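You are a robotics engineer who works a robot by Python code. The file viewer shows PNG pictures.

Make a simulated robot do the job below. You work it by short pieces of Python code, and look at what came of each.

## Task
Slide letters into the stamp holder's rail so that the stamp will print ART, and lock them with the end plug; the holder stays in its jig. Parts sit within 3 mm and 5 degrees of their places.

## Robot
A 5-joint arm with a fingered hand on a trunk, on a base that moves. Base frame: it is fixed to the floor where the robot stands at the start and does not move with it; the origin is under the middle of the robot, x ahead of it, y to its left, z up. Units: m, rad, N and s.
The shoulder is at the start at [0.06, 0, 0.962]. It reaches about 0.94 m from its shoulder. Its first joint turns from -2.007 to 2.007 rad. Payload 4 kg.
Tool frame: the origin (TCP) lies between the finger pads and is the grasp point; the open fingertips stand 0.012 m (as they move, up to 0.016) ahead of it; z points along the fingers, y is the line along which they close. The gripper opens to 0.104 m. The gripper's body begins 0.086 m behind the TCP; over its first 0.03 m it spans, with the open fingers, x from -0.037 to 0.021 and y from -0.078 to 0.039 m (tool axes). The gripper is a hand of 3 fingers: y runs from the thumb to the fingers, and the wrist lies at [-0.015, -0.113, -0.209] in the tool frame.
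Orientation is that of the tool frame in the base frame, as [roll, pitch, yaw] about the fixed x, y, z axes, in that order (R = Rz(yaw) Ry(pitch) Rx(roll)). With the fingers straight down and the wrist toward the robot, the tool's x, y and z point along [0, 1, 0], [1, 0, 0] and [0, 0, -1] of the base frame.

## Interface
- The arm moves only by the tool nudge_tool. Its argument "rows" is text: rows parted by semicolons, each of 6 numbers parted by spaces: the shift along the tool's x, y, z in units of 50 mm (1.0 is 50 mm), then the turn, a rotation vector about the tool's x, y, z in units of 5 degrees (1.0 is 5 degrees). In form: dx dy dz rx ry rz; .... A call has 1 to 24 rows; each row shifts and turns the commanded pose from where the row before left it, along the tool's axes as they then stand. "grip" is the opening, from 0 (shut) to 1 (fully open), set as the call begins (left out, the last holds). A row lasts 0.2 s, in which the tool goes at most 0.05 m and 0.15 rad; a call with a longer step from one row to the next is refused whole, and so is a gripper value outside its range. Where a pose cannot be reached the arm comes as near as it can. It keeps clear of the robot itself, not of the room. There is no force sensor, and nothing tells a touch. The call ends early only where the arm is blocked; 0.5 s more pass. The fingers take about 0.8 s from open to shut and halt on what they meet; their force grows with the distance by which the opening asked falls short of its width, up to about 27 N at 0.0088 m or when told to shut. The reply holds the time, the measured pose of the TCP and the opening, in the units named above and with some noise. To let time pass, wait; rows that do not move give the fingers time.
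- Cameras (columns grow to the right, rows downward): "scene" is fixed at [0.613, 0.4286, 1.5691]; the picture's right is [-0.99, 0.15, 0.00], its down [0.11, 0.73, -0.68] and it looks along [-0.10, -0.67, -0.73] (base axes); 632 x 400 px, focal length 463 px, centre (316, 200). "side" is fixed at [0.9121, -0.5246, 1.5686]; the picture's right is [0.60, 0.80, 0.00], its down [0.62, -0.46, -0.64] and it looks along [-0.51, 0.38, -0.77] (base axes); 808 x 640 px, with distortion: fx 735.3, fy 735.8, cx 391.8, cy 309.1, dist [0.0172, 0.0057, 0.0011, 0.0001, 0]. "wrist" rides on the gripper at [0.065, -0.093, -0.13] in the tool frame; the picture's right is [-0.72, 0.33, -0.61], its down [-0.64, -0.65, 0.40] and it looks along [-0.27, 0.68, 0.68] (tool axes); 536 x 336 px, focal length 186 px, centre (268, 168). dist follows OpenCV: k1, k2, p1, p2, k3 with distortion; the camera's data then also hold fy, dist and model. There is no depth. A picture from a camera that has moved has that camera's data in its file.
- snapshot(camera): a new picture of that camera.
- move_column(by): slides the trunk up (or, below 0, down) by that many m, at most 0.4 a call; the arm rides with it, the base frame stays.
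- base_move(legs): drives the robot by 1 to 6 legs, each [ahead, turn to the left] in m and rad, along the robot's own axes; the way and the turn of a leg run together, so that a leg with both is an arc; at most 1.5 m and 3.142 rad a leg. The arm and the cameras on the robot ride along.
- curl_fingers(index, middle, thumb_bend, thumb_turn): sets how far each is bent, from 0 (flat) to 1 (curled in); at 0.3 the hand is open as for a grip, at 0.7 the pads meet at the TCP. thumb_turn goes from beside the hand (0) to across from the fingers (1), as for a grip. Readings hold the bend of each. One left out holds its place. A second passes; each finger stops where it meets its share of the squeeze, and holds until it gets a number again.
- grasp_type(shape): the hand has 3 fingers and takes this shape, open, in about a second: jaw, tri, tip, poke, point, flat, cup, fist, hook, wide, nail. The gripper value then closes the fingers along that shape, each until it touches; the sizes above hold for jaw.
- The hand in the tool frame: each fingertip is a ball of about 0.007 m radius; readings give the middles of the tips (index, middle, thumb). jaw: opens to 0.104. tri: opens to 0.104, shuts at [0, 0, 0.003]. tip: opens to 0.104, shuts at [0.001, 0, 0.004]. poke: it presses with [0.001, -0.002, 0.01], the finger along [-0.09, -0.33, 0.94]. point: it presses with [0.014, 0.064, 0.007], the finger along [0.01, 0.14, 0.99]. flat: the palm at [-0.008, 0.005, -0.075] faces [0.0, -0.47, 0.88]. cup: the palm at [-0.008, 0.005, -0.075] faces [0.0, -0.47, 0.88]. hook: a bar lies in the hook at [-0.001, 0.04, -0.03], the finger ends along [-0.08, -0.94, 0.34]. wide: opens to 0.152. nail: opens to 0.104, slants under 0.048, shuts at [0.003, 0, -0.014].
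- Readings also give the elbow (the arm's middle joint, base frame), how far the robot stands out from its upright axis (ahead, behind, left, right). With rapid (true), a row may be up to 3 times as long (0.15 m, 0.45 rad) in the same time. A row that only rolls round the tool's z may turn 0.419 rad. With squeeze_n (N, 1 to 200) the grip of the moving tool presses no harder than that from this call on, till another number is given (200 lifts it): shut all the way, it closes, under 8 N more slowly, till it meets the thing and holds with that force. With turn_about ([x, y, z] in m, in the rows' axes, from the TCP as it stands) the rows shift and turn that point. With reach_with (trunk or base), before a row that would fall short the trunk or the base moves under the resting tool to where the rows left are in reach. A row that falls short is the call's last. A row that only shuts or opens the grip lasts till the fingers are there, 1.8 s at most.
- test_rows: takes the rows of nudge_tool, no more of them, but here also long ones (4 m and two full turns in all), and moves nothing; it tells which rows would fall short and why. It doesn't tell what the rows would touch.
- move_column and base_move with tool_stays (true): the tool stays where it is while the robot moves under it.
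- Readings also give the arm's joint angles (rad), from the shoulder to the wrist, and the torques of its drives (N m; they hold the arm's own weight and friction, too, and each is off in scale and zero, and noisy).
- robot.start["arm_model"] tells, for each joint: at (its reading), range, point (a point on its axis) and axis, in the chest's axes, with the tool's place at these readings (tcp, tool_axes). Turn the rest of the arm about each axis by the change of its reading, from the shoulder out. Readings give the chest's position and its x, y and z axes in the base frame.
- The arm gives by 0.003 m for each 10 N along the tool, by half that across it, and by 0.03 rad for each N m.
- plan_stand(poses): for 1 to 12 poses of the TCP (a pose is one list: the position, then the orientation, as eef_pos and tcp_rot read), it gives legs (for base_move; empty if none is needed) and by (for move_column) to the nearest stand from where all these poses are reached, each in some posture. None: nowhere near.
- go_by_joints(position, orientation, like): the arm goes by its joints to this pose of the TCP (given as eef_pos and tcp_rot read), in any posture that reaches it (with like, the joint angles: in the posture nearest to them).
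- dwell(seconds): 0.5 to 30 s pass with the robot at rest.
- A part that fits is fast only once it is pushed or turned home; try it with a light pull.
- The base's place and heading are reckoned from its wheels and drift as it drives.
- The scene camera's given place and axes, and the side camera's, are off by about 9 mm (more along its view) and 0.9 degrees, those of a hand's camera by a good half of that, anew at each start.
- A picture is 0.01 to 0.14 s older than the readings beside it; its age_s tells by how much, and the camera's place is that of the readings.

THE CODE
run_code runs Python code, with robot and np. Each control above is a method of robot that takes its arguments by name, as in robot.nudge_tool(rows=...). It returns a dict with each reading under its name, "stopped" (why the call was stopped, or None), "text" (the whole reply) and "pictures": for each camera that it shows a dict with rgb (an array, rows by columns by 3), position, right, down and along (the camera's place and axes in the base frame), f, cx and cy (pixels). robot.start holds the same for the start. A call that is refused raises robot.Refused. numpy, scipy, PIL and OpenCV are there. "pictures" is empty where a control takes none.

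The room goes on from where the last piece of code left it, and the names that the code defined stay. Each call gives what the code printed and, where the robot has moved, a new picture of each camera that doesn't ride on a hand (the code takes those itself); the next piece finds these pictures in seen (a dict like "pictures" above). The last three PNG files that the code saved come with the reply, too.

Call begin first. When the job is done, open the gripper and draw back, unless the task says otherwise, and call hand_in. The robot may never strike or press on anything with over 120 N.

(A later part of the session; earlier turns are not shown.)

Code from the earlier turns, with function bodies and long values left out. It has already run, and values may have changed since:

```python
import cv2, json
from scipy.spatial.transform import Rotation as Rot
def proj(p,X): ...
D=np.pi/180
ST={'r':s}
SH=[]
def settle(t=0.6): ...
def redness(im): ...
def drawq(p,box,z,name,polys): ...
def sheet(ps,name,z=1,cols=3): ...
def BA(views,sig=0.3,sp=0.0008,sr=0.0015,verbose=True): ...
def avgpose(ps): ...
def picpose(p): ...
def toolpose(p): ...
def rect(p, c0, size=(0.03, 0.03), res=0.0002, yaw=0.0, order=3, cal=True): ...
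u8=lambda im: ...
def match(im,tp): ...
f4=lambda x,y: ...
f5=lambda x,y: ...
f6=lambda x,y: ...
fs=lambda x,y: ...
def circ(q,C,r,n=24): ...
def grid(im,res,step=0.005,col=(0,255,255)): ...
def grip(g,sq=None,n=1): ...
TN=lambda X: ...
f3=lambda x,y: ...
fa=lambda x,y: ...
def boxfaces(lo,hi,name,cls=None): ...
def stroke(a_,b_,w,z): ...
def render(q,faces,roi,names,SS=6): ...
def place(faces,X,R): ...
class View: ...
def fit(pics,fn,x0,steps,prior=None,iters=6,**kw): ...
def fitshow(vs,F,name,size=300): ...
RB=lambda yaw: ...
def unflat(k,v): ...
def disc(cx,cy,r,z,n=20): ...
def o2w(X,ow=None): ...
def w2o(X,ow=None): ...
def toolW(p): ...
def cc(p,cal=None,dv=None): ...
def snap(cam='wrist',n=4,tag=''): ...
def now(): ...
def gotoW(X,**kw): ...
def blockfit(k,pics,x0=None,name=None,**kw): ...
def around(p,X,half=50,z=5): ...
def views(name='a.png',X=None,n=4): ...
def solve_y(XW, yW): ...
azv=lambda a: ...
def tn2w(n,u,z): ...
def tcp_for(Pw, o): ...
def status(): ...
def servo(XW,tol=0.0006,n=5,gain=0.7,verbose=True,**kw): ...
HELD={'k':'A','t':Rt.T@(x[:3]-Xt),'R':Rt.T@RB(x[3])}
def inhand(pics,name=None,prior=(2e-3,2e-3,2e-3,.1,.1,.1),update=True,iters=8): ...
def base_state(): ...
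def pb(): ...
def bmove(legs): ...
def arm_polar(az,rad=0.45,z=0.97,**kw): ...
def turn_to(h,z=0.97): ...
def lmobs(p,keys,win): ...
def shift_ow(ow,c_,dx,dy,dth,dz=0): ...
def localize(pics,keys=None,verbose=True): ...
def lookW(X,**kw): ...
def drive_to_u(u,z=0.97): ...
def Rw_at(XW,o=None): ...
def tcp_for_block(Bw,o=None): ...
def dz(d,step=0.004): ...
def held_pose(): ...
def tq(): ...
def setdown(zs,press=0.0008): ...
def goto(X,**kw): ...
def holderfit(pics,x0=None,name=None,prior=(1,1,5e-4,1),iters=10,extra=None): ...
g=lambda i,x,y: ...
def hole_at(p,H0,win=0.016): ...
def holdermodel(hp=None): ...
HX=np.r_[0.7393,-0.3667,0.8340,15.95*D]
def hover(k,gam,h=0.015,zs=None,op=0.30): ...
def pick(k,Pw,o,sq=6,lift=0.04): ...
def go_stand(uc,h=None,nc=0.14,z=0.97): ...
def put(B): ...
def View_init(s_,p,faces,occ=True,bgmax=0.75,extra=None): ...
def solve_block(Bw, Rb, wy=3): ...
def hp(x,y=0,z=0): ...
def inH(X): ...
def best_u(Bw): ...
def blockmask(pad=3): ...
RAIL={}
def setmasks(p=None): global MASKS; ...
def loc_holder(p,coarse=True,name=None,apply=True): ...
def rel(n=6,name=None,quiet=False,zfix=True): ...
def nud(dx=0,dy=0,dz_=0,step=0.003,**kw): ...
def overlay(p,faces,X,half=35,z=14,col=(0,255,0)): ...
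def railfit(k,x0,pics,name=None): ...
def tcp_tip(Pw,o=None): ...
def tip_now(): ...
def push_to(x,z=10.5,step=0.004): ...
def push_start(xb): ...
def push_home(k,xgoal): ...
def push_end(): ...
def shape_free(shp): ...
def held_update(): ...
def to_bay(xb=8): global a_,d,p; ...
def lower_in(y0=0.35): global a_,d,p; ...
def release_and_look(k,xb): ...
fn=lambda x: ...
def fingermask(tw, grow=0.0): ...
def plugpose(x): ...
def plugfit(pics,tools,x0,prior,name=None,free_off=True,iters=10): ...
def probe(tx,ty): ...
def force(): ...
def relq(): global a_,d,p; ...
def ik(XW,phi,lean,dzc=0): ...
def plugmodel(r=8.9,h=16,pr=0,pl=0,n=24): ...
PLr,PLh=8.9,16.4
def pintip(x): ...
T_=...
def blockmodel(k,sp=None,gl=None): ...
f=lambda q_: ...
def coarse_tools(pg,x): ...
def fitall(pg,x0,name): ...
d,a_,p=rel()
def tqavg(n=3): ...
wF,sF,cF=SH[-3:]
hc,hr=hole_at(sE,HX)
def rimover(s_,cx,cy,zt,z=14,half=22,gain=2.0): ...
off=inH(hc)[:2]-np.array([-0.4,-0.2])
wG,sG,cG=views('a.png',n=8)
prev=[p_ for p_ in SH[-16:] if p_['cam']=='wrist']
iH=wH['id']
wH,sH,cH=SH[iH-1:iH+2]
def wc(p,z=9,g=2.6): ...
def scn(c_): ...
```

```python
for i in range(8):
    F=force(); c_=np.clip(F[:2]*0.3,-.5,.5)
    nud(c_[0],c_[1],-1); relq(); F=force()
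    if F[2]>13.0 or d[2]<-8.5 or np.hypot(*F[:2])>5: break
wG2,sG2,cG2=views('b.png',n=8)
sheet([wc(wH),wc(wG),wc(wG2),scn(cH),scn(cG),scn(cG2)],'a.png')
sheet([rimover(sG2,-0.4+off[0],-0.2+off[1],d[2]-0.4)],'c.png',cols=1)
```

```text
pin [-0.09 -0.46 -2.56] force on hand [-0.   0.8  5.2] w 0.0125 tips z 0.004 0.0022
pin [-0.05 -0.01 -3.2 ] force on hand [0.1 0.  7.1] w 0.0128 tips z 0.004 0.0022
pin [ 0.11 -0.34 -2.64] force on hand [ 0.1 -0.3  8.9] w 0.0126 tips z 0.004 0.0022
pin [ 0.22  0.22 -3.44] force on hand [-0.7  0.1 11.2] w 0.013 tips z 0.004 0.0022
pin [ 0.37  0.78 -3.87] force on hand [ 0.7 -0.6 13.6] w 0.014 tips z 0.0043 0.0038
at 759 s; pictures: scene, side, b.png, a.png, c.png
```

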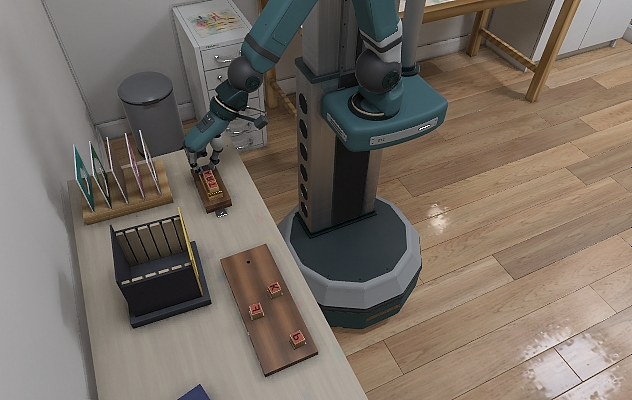

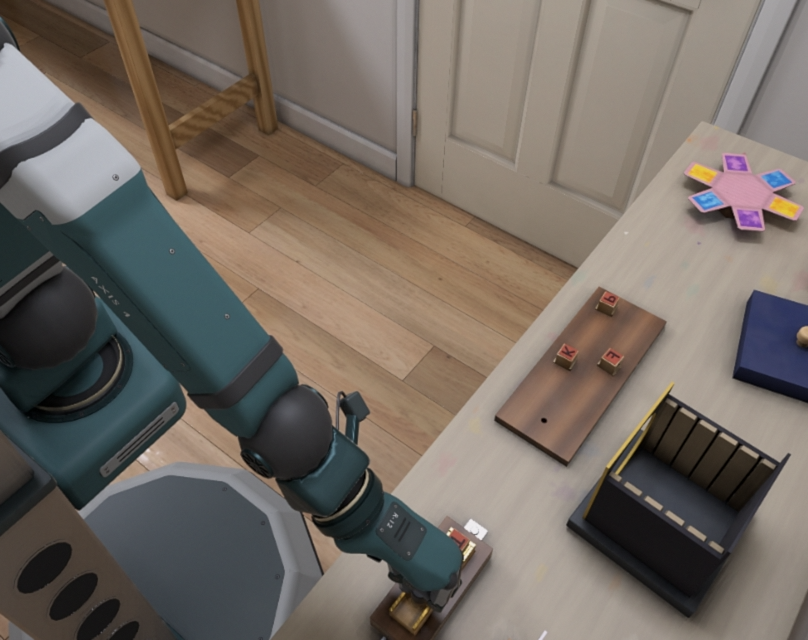

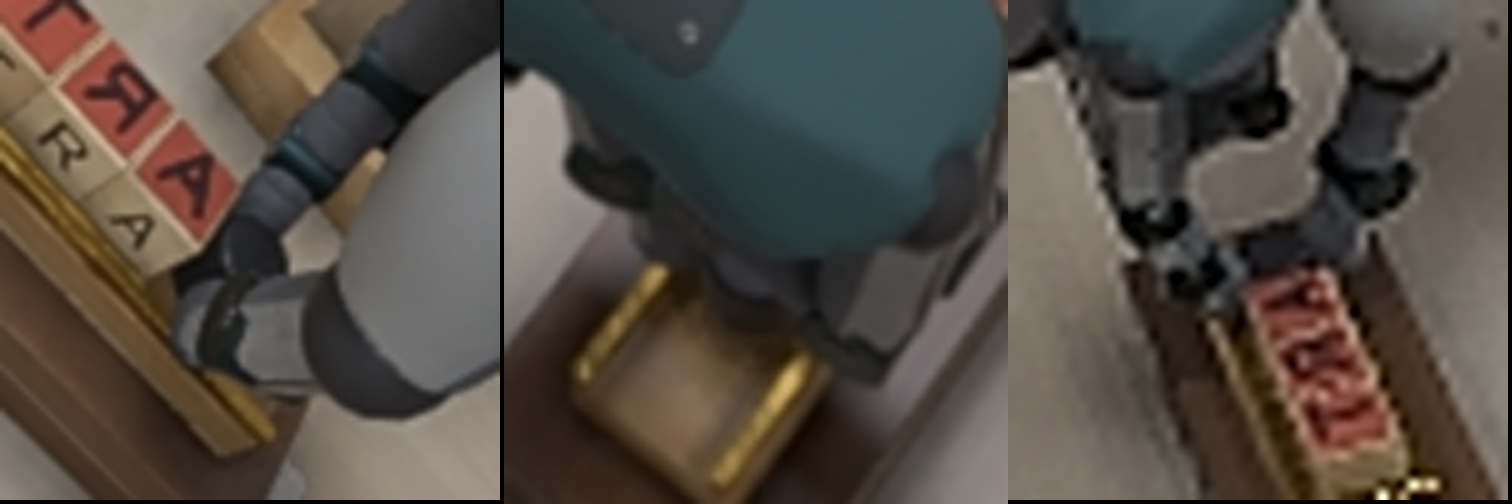

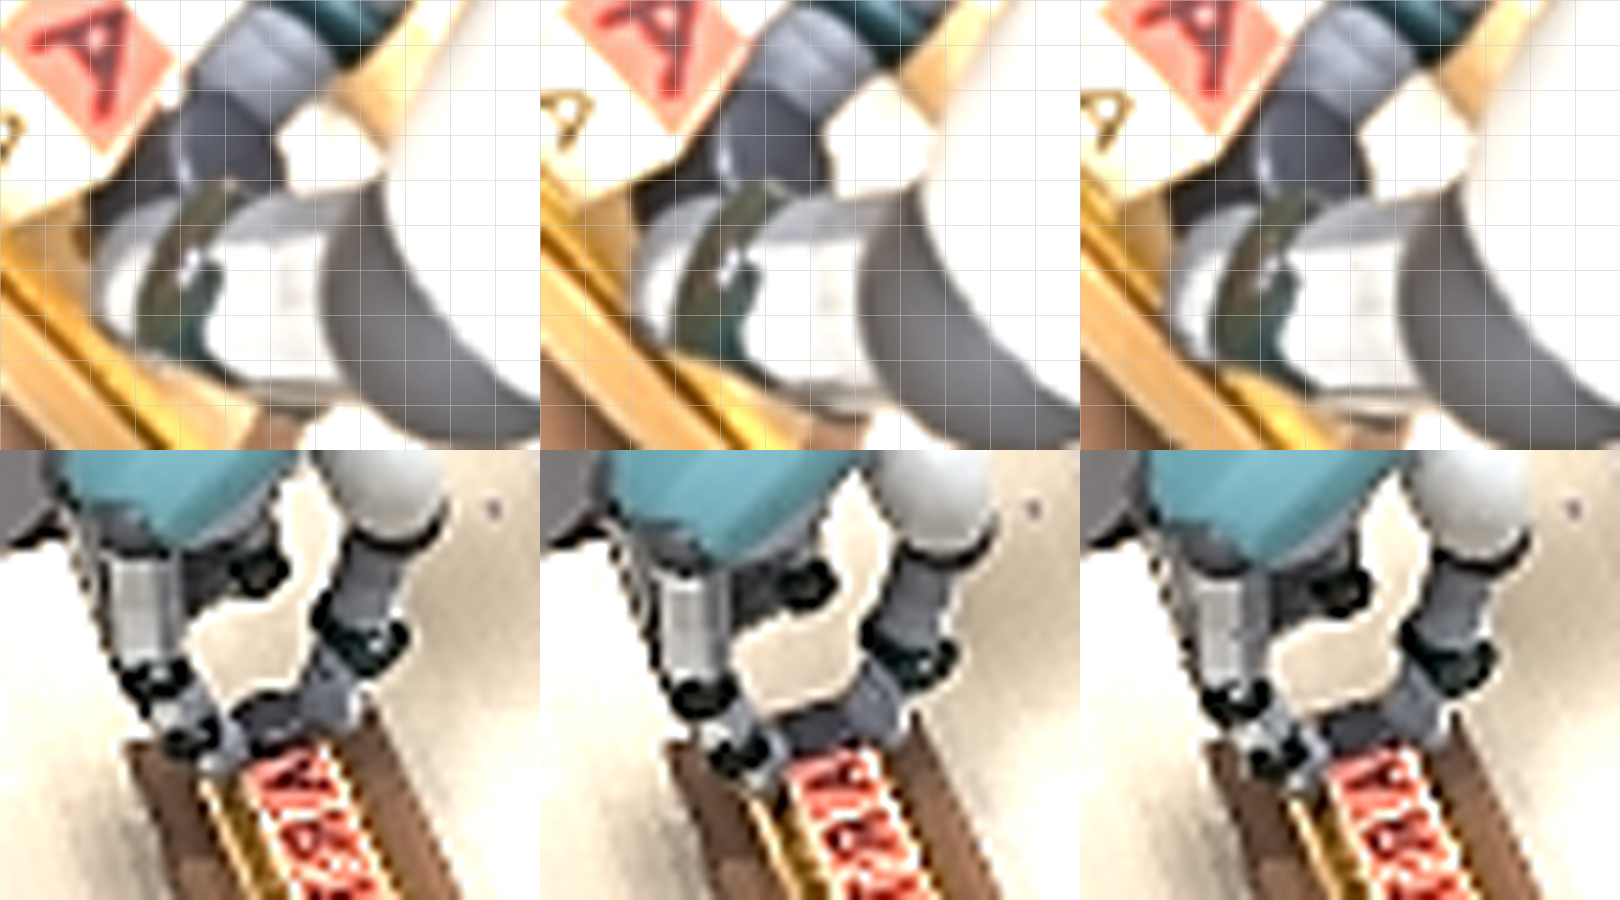

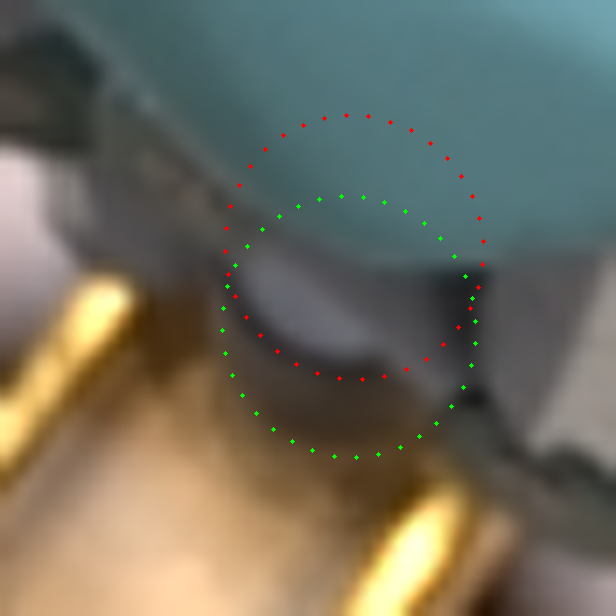

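```python
for i in range(8):
    F=force(); c_=np.clip(F[:2]*0.3,-.5,.5)
    nud(c_[0],c_[1],1.5 if F[2]>6 else 0.8); relq(); F=force()
    if F[2]<3.0: break
grip(0.24,n=3); settle(); relq(); print(ST['r']['fingertips'])
wG3,sG3,cG3=views('b.png',n=6)
sheet([wc(wG2),wc(wG3),scn(cG3)],'a.png')
```

```text
pin [ 0.44  0.13 -3.07] force on hand [ 1.3  0.3 11.7] w 0.014 tips z 0.0043 0.0038
pin [ 0.6  -0.19 -3.36] force on hand [-0.2  1.3  9.3] w 0.0139 tips z 0.0039 0.0038
pin [ 0.29 -0.28 -3.04] force on hand [-0.1 -0.2  7.5] w 0.0133 tips z 0.0039 0.0038
pin [ 0.61 -0.5  -3.27] force on hand [-0.9  0.7  3.7] w 0.0131 tips z 0.0039 0.003
pin [ 0.65 -0.65 -2.93] force on hand [-0.1  0.3  1.1] w 0.0131 tips z 0.0039 0.003
pin [ 0.53 -0.49 -3.63] force on hand [ 0.1  0.3 -0.3] w 0.0238 tips z 0.0037 0.0028
[[-0.0004, 0.0185, 0.0037], [-0.0071, -0.0041, -0.0469], [-0.0001, -0.0198, 0.0028]]
at 766 s; pictures: scene, side, b.png, a.png
```

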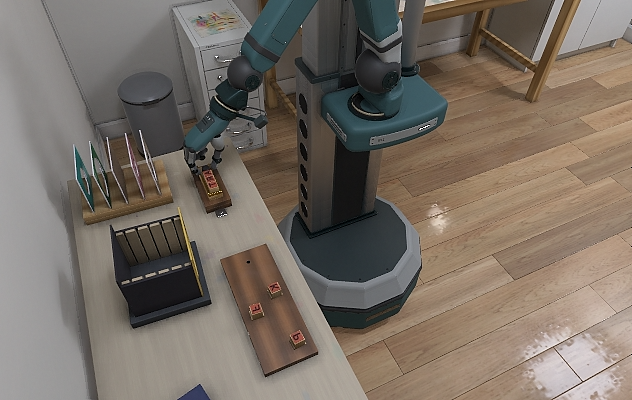

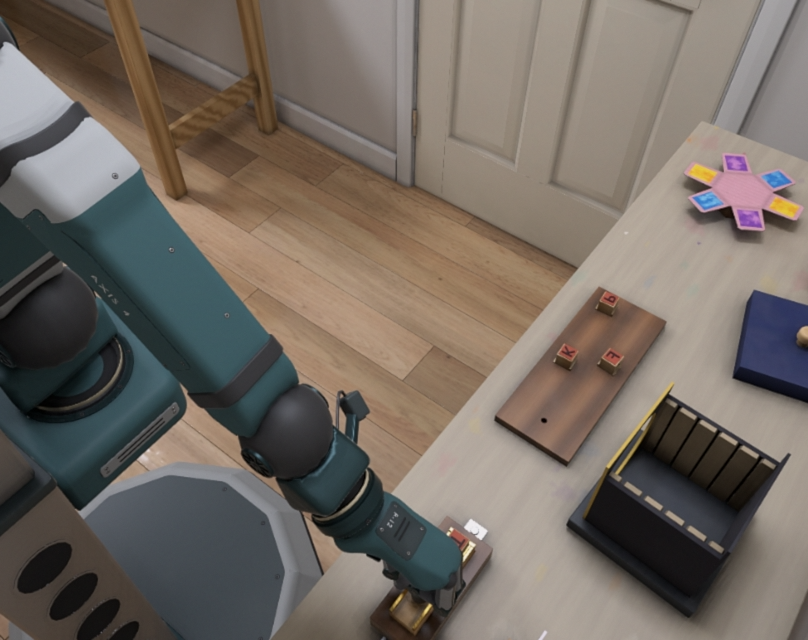

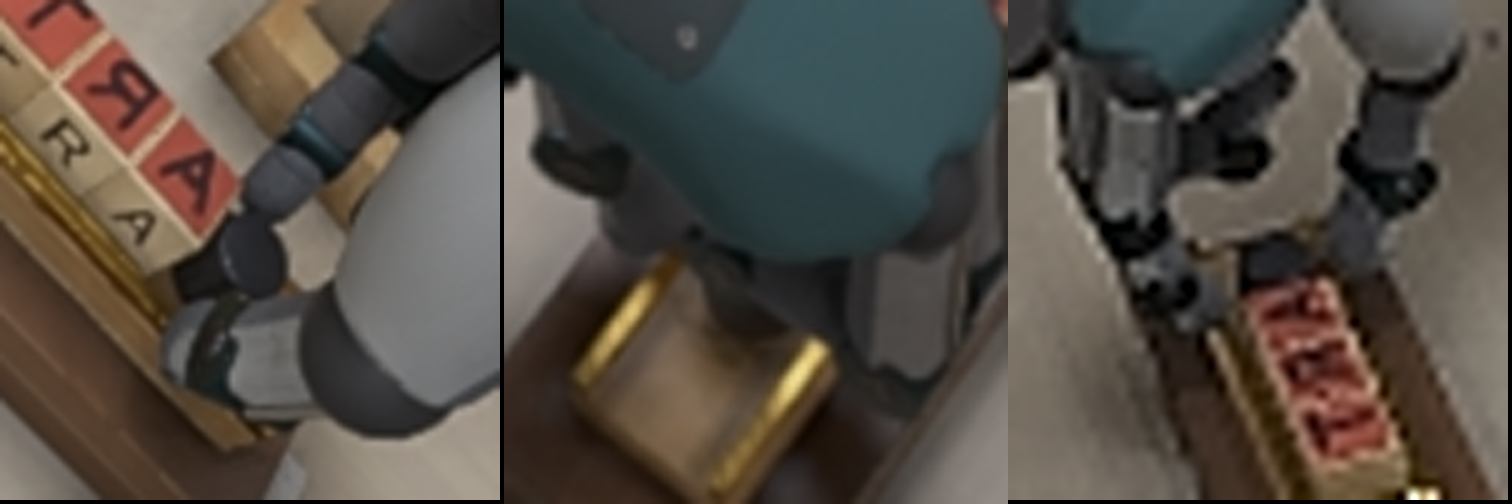

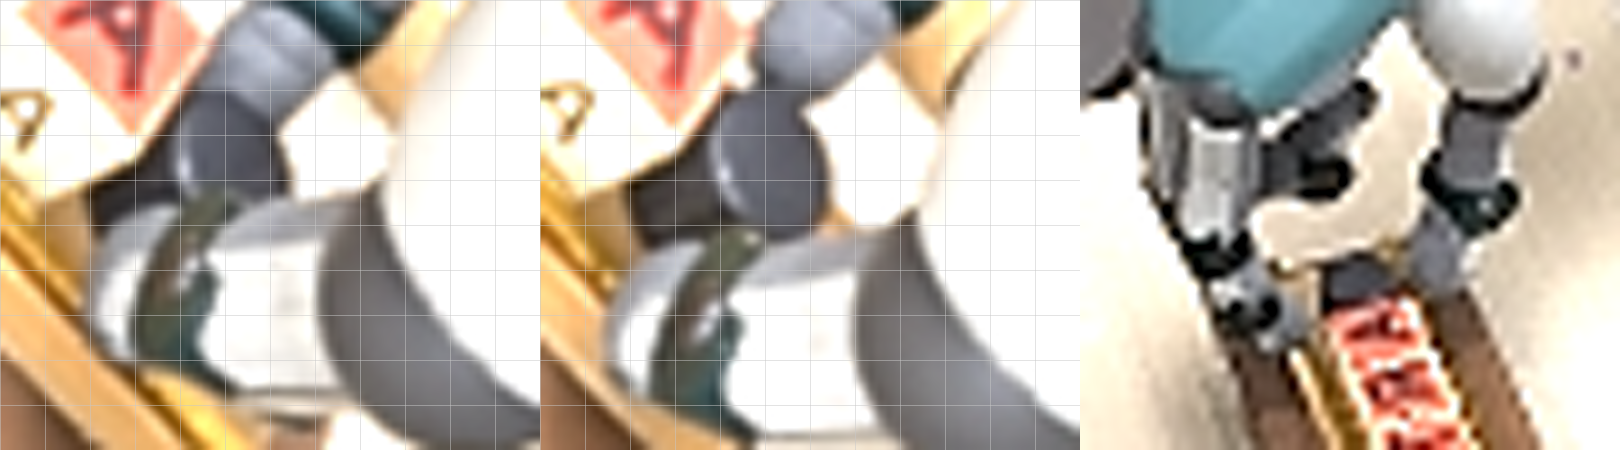

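```python
HELD['k']=None
nud(1,0,8); nud(3,0,25,step=0.008); nud(0,0,30,step=0.015)
grip(0.8,n=3)
PV=[]
for X_,ph,le in ((hp(22,10,70),0,0),(hp(60,40,45),0,0),(hp(45,70,40),-15,0)):
    print(ik(X_,ph*D,le*D)[1])
lookW(hp(22,10,70),phi=0,lean=0); p=snap(n=8); PV.append(p); loc_holder(p,coarse=False)
sheet([u8(around(p,hp(-5,0,10),35,12)*1.3)],'a.png',cols=1)
```

```text
True
True
True
t 773.7 pos [ 0.7533 -0.379   0.9031] err mm [-0.3 -0.8 -1. ] rot err deg [-0.14 -0.14  0.12] w 0.0833 stop None
holder seen off by [-0.43  0.05 -0.1 ] deg -0.23 e 4.9
at 774 s; pictures: scene, side, a.png
```

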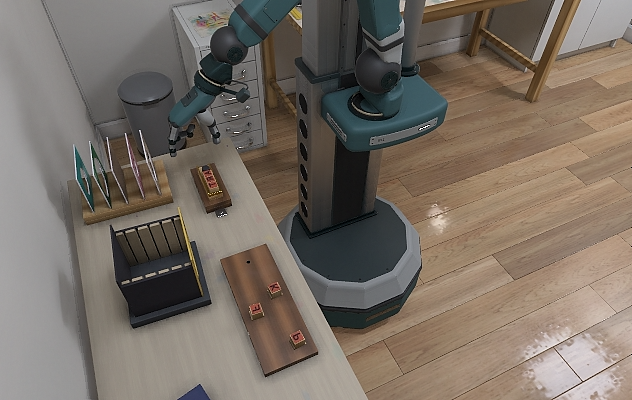

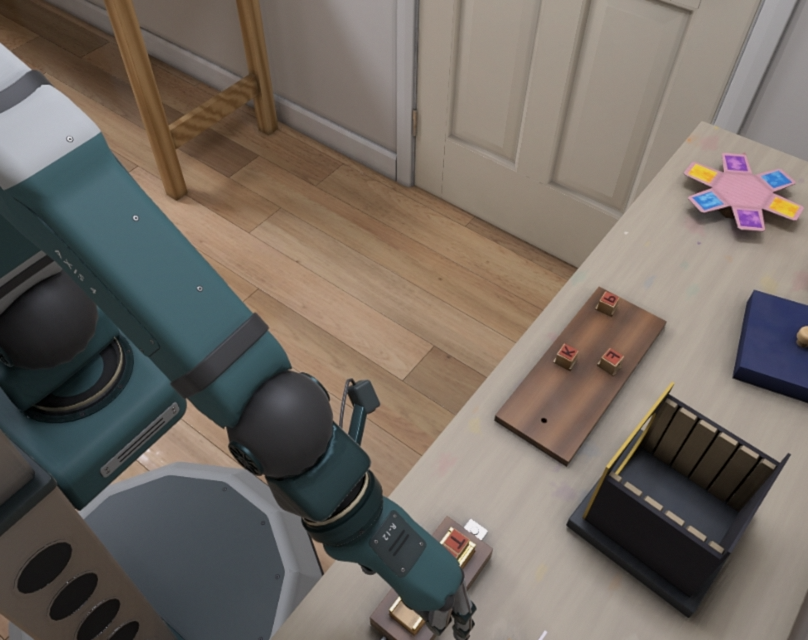

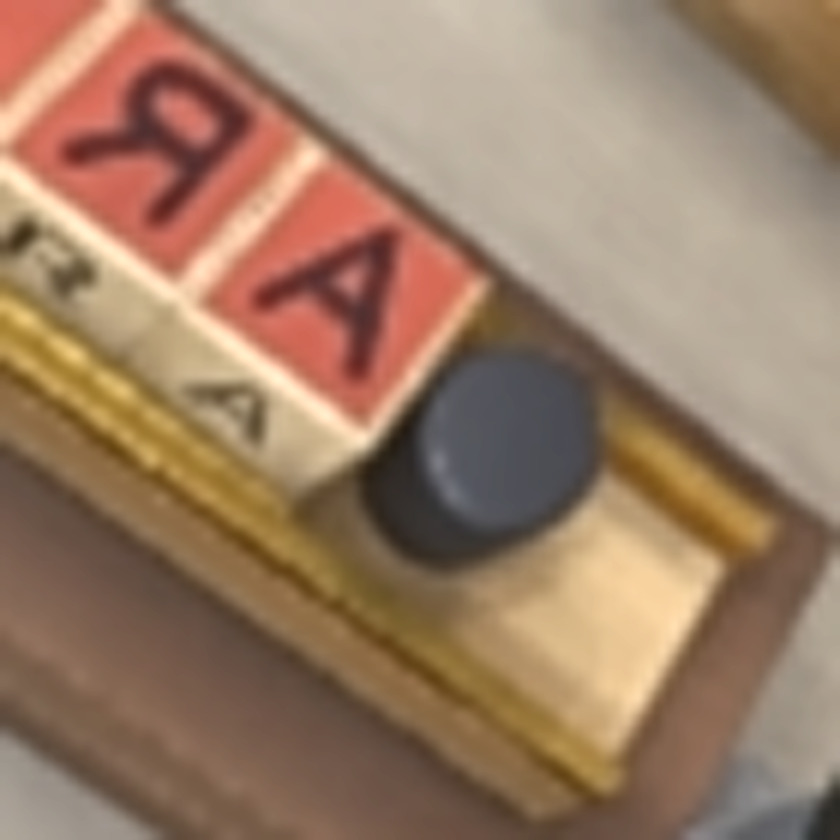

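```python
lookW(hp(75,10,75),phi=0,lean=0); p=snap(n=8); PV.append(p)
lookW(hp(70,-30,90),phi=0,lean=20*D); p=snap(n=8); PV.append(p)
lookW(hp(-60,-40,110),phi=0,lean=10*D); p=snap(n=8); PV.append(p)
sP=snap('side',n=8); cP=snap('scene',n=8)
sheet([u8(around(p_,hp(-5,0,10),25,10)*1.3) for p_ in PV]+[u8(around(sP,hp(-5,0,10),25,10)*1.3),u8(around(cP,hp(-5,0,10),25,10)*1.3)],'a.png',cols=3)
```

```text
t 775.2 pos [ 0.7695 -0.4311  0.9087] err mm [ 1.  -2.4 -0.3] rot err deg [-0.07 -0.22 -0.1 ] w 0.0833 stop None
t 776.9 pos [ 0.7277 -0.4365  0.9254] err mm [-1.  -1.2  1.4] rot err deg [-0.17 -0.01  0.03] w 0.0833 stop None
t 779.3 pos [ 0.6818 -0.3135  0.9435] err mm [-0.5 -0.1 -0.5] rot err deg [ 0.02  0.2  -0.03] w 0.0833 stop None
at 779 s; pictures: scene, side, a.png
```

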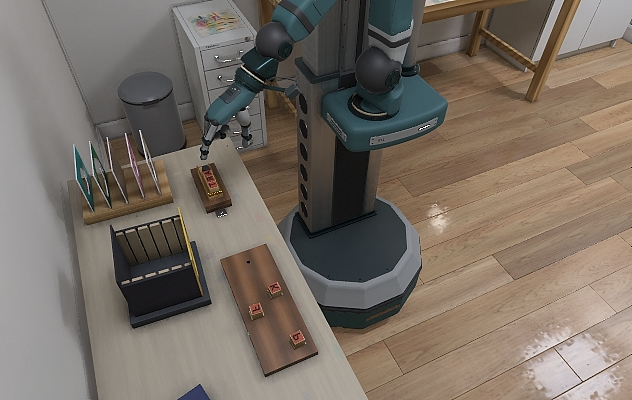

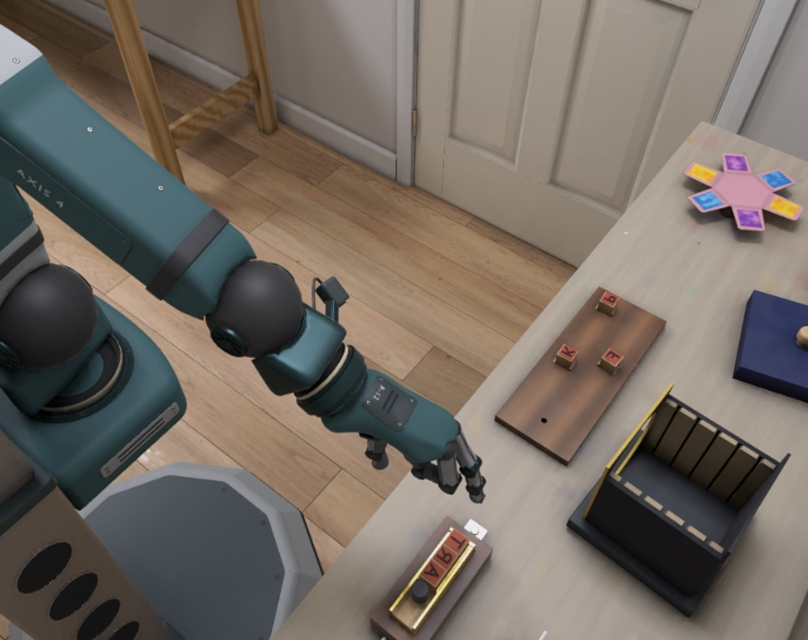

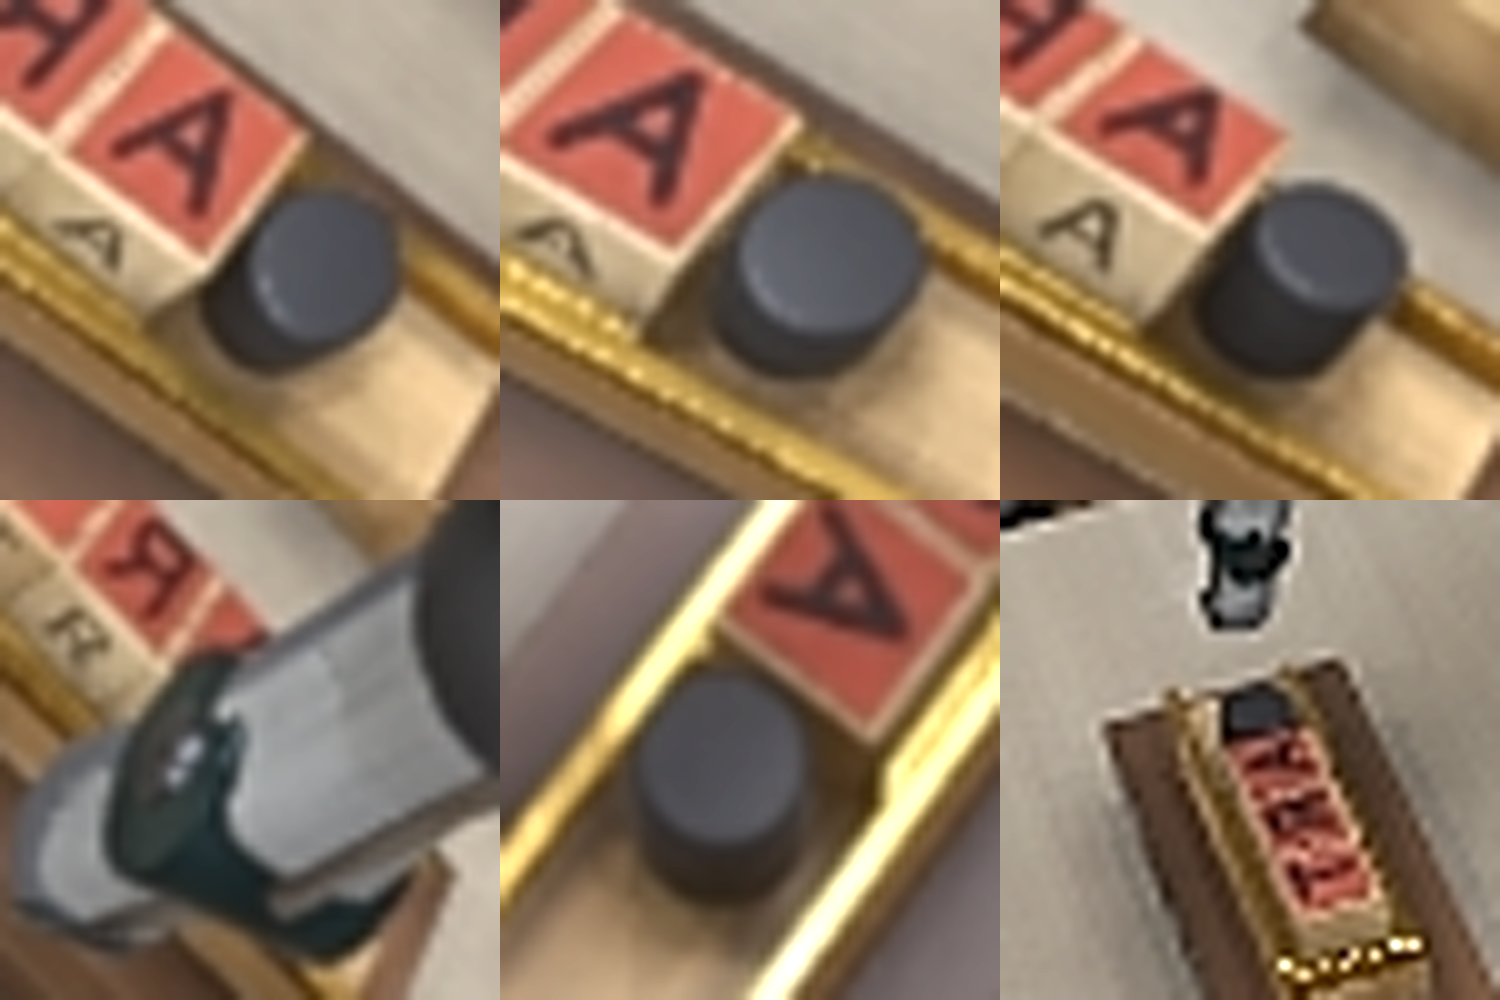

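```python
def plugstand(pics,name='a.png',z0=4):
    fn=lambda x:place(plugmodel(PLr,PLh-0.2),hp(*x[:3]),RB(HX[3])@Rot.from_rotvec([x[3],x[4],0]).as_matrix())
    x,sd,vs,e=fit(pics,fn,[0,0,z0,0,0],[.25,.25,.25,1.5*D,1.5*D],prior=[3,3,6,8*D,8*D],iters=16,bgmax=0.99,occ=False)
    if name: fitshow(vs,fn(x),name,300)
    print('plug base at',np.round(x[:3],2),'tilt',np.round(x[3:]/D,1),'sd',np.round(sd[:3],2),'e',round(e,1)); return x
for p_ in PV[:3]: loc_holder(p_,coarse=False)
xs=plugstand(PV[1:3]+[sP])
xs=plugstand(PV[:3],name=None)
xs=plugstand(PV[:3]+[sP],name=None,z0=1)
for k_ in 'TRA': railfit(k_,RAIL[k_],[PV[0],PV[2]])
```

```text
holder seen off by [-0.04 -0.   -0.11] deg 0.06 e 4.9
holder seen off by [0.53 0.08 0.4 ] deg -0.28 e 5.3
holder seen off by [ 0.12 -0.48 -0.29] deg 0.35 e 5.2
plug base at [-0.37 -2.95  5.67] tilt [-6.2 -1. ] sd [0.07 0.1  0.1 ] e 5.9
plug base at [-0.27 -0.37  3.85] tilt [-0.1  0.4] sd [0.06 0.12 0.13] e 5.0
plug base at [-0.17 -2.03  5.33] tilt [-3.1 -1.7] sd [0.08 0.1  0.11] e 6.1
T in holder frame [-59.81  -0.33   0.41] yaw 0.2 e 6.7
R in holder frame [-39.97  -0.22   0.17] yaw -0.5 e 7.0
A in holder frame [-20.08  -0.62   0.21] yaw -0.9 e 6.0
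at 779 s; pictures: a.png
```

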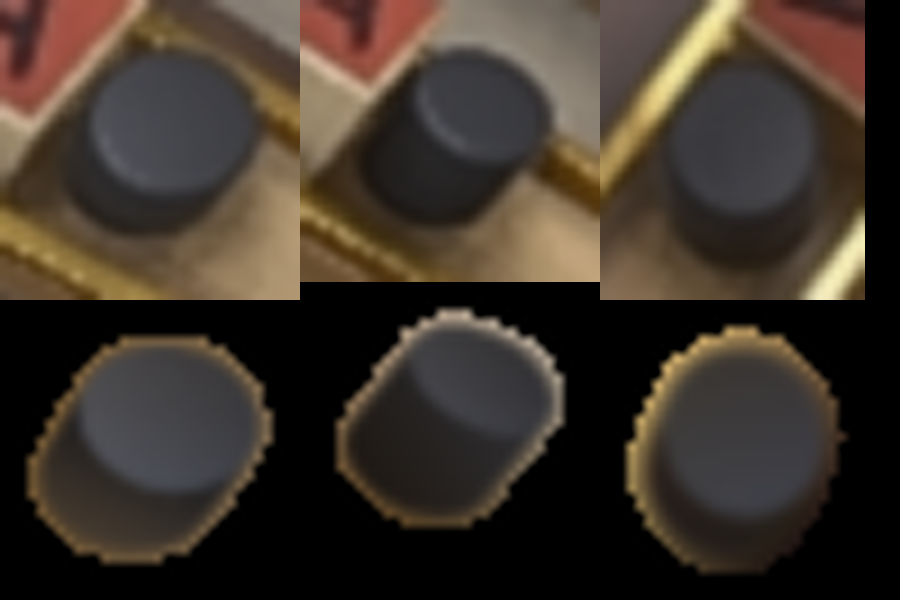

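```python
shape_free('poke')
oP={'phi':0.0,'lean':18*D}
print(ik(tcp_tip(hp(0,0,28),oP),**oP))
gotoW(tcp_tip(hp(0,0,75),oP),quiet=True,**oP); settle()
servo(tcp_tip(hp(0,-0.3,40),oP),**oP)
p=snap(n=6); loc_holder(p,coarse=False); print('tip',tip_now()); status()
views('a.png',hp(0,0,28))
```

```text
poke [[0.0015, 0.0072, 0.005], [-0.0091, -0.0029, -0.0423], [0.0124, 0.0003, -0.0374]]
(array([ 1.5089,  0.0915,  2.4516, -0.3614, -0.    ]), np.True_)
  servo [[1.4, -0.8, -0.1], [0.2, -0.8, -0.1], [-0.6, -0.5, 0.5], [-0.7, -0.6, 0.1], [0.5, 1.0, 0.2], [-0.3, 0.6, -0.5]]
holder seen off by [ 0.3   0.07 -0.36] deg -0.39 e 4.5
tip [ 0.3699 -0.3086 40.6391]
TCP(W) [ 0.7382 -0.3701  0.8772] tn [ 0.6085 -0.5582] clos az rel 3.8 phi,lean 0.0 18.0 meas-cmd [-0.3  0.7 -0. ] w 0.0001 tips [0.0017, 0.0003, 0.0037] [0.0062, -0.0031, -0.0408] tq [ 0.34 -8.21 -6.78 -0.85  0.04]
at 792 s; pictures: scene, side, a.png
```

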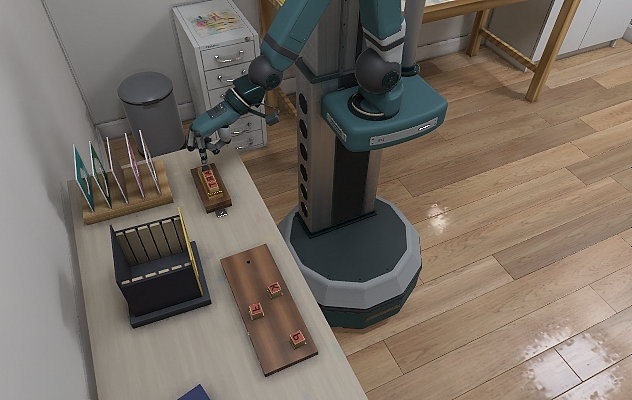

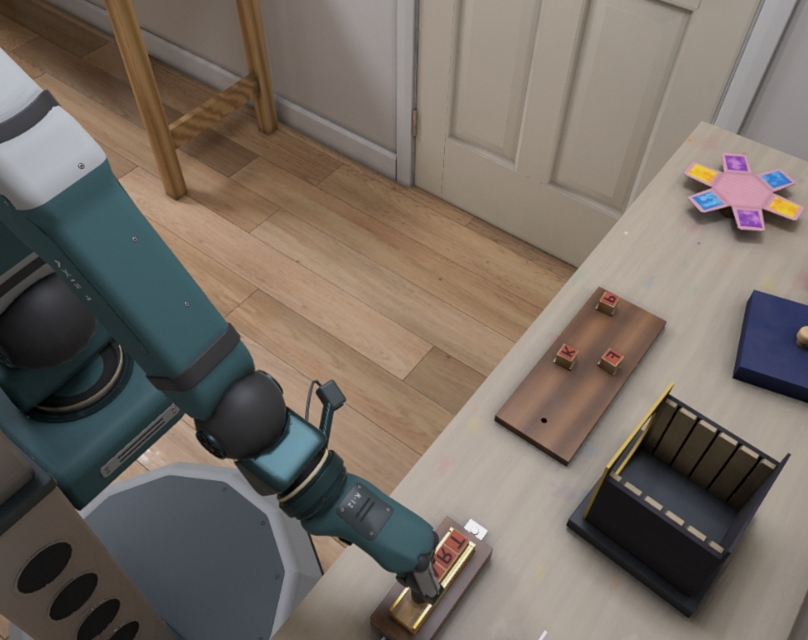

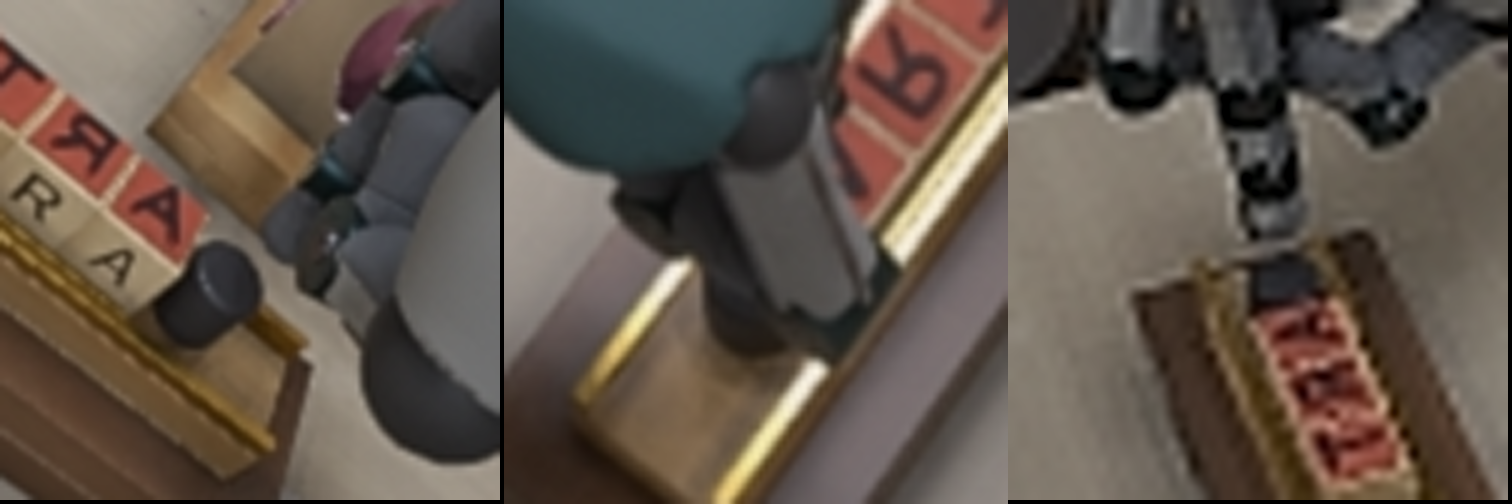

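```python
def tipq():
    global T_,F
    T_=tip_now(); F=force(); print('tip',np.round(T_,2),'F',np.round(F,1),'index',ST['r']['fingertips'][0],'bend',ST['r']['bend'][0])
nud(0,0,-3); nud(0,0,-3); TQ0=tqavg(); tipq()
for i in range(24):
    free_=F[2]<1
    cx=np.clip(-0.2-T_[0],-.8,.8)*0.6 if free_ else np.clip(F[0]*0.2,-.5,.5); cy=np.clip(0.0-T_[1],-.8,.8)*0.6 if free_ else np.clip(F[1]*0.2,-.5,.5)
    nud(cx,cy,-1.5 if T_[2]>30 else -1); tipq()
    if F[2]>20 or T_[2]<20 or np.hypot(*F[:2])>7: break
views('a.png',hp(0,0,22))
```

```text
tip [-0.61 -0.97 34.9 ] F [ 0.  -0.1  0.1] index [0.0017, 0.0003, 0.0037] bend 0.71
tip [ 1.    0.14 33.9 ] F [ 0.1  0.3 -0.4] index [0.0017, 0.0003, 0.0037] bend 0.71
tip [-0.    0.89 33.21] F [-0.   0.5 -0.5] index [0.0017, 0.0003, 0.0037] bend 0.71
tip [ 0.12  0.29 31.47] F [-0.1  0.9 -0.9] index [0.0017, 0.0003, 0.0037] bend 0.71
tip [ 0.01 -0.56 29.19] F [-0.1  1.1 -1.1] index [0.0017, 0.0003, 0.0037] bend 0.71
tip [ 0.06 -0.17 28.2 ] F [-0.   1.8 -0.6] index [0.0019, 0.001, 0.0033] bend 0.71
tip [-0.76  0.01 27.4 ] F [-0.6  0.1  2.6] index [0.0017, 0.0025, 0.0037] bend 0.7
tip [-0.72  0.52 27.39] F [-0.3  0.8  3.5] index [0.0016, -0.0009, 0.0018] bend 0.71
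tip [-0.71  1.74 26.92] F [-0.7  0.7  3.4] index [0.0013, 0.0016, 0.0039] bend 0.7
tip [-0.73  1.95 26.49] F [-0.2  0.4  5. ] index [0.0018, 0.002, 0.0028] bend 0.7
tip [-1.05  0.47 26.51] F [-0.7  2.8  4.6] index [0.0018, -0.0008, 0.0033] bend 0.71
tip [-1.18  0.81 26.27] F [-0.3  2.5  6. ] index [0.0023, -0.0007, 0.0035] bend 0.71
tip [-0.67  0.78 24.63] F [-0.4  1.1  5.8] index [0.0023, 0.0021, 0.0038] bend 0.7
tip [-0.28  0.25 23.58] F [-0.2 -1.1  6.9] index [0.0018, 0.0029, 0.0037] bend 0.69
tip [-0.68  0.47 23.34] F [-0.5 -0.2  7.6] index [0.0018, 0.0029, 0.0037] bend 0.69
tip [-0.71  0.76 23.18] F [-0.5 -0.7  9.9] index [0.0018, 0.0029, 0.0037] bend 0.69
tip [-1.28  0.46 23.18] F [-0.4 -0.  11.4] index [0.0018, 0.0029, 0.0037] bend 0.69
tip [-1.7   0.52 23.2 ] F [-0.4  0.7 13.1] index [0.0018, 0.0033, 0.0048] bend 0.68
tip [-0.81  1.2  22.89] F [-0.5  1.  15.2] index [0.0017, 0.0033, 0.0037] bend 0.69
tip [-0.89  1.12 22.84] F [-0.2  1.8 14.6] index [0.0017, 0.0033, 0.0037] bend 0.69
tip [-1.47  1.5  23.01] F [-0.2  1.3 16.9] index [0.0017, 0.0033, 0.0037] bend 0.69
tip [-2.06  1.25 22.88] F [-0.   1.8 18.3] index [0.0017, 0.0033, 0.0037] bend 0.69
tip [-2.51  1.87 22.99] F [ 0.2  1.6 20.5] index [0.0017, 0.0033, 0.0037] bend 0.69
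at 821 s; pictures: scene, side, a.png
```

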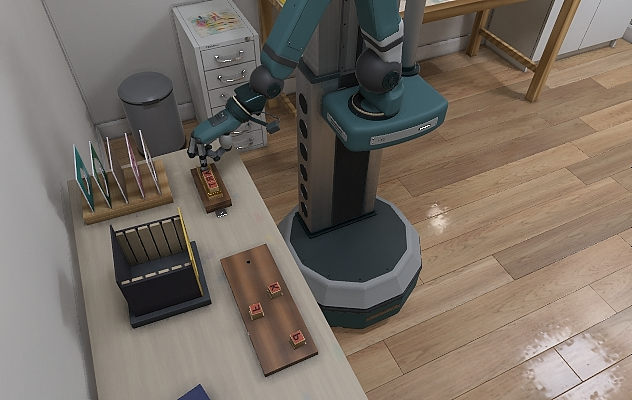

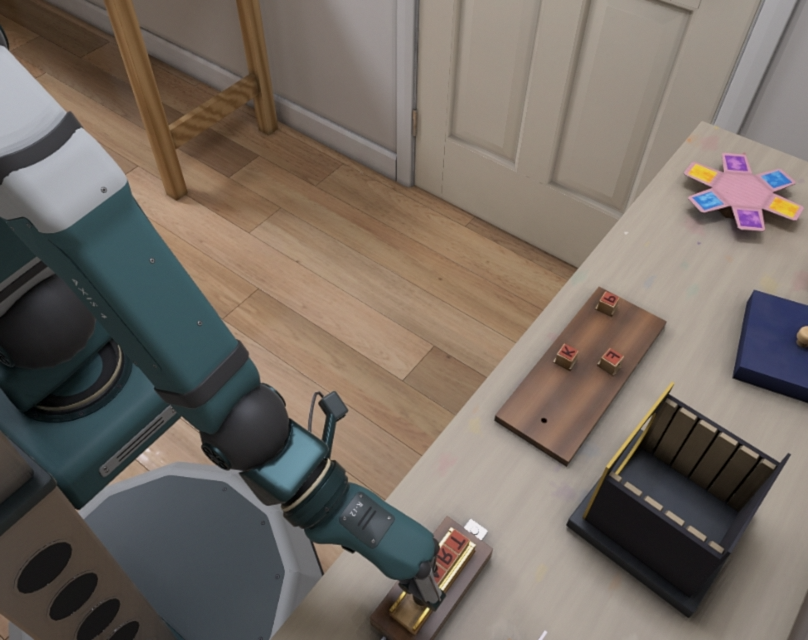

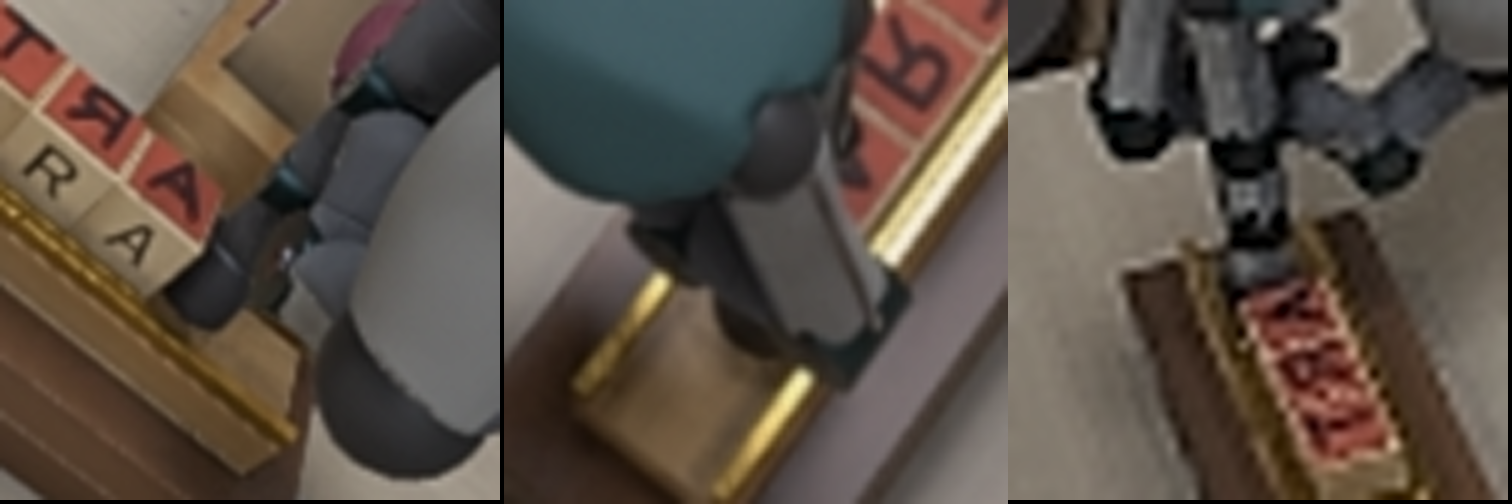

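```python
for i in range(4): nud(0.4,-0.2,3); tipq()
nud(2,0,20,step=0.008); nud(0,0,30,step=0.015)
PV2=[]
for X_,le in ((hp(22,10,70),0),(hp(75,10,75),0),(hp(70,-30,90),20)):
    lookW(X_,phi=0,lean=le*D); p=snap(n=8); loc_holder(p,coarse=False); PV2.append(p)
xs2=plugstand(PV2,name='b.png',z0=1)
for k_ in 'TRA': railfit(k_,RAIL[k_],[PV2[0],PV2[2]])
sheet([u8(around(p_,hp(-5,0,10),25,10)*1.3) for p_ in PV[:3]+PV2],'a.png',cols=3)
```

```text
tip [-2.53  2.06 22.86] F [-0.8  0.4 14. ] index [0.0017, 0.0033, 0.0037] bend 0.69
tip [-1.37  1.66 23.01] F [-1.1  0.2 10.3] index [0.0017, 0.0033, 0.0037] bend 0.69
tip [ 0.2   1.62 22.66] F [-0.7  0.2  4.5] index [0.0017, 0.0033, 0.0037] bend 0.69
tip [ 0.09  1.24 23.96] F [-0.6 -0.1  1.7] index [0.0017, 0.0033, 0.0037] bend 0.69
t 831.3 pos [ 0.7542 -0.3784  0.9028] err mm [ 1.   0.  -0.9] rot err deg [ 0.03 -0.27 -0.04] w 0.0001 stop None
holder seen off by [0.48 0.41 0.38] deg 0.12 e 4.9
t 833.1 pos [ 0.7677 -0.4294  0.9099] err mm [-1.2  0.1  1. ] rot err deg [-0.12 -0.29  0.01] w 0.0001 stop None
holder seen off by [-0.36  0.51  0.51] deg -0.0 e 5.7
t 834.8 pos [ 0.7293 -0.4362  0.9235] err mm [-0.2 -0.6 -0.6] rot err deg [-0.27 -0.09 -0.07] w 0.0001 stop None
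holder seen off by [-0.13 -1.39 -0.14] deg 0.22 e 5.2
plug base at [-0.23  1.13  1.5 ] tilt [-5.5  0.4] sd [0.07 0.12 0.16] e 6.2
T in holder frame [-59.51  -0.55   0.96] yaw 0.1 e 6.8
R in holder frame [-39.78   0.01   0.36] yaw -0.4 e 7.3
A in holder frame [-19.96  -0.14   0.42] yaw -0.1 e 6.0
at 835 s; pictures: scene, side, b.png, a.png
```

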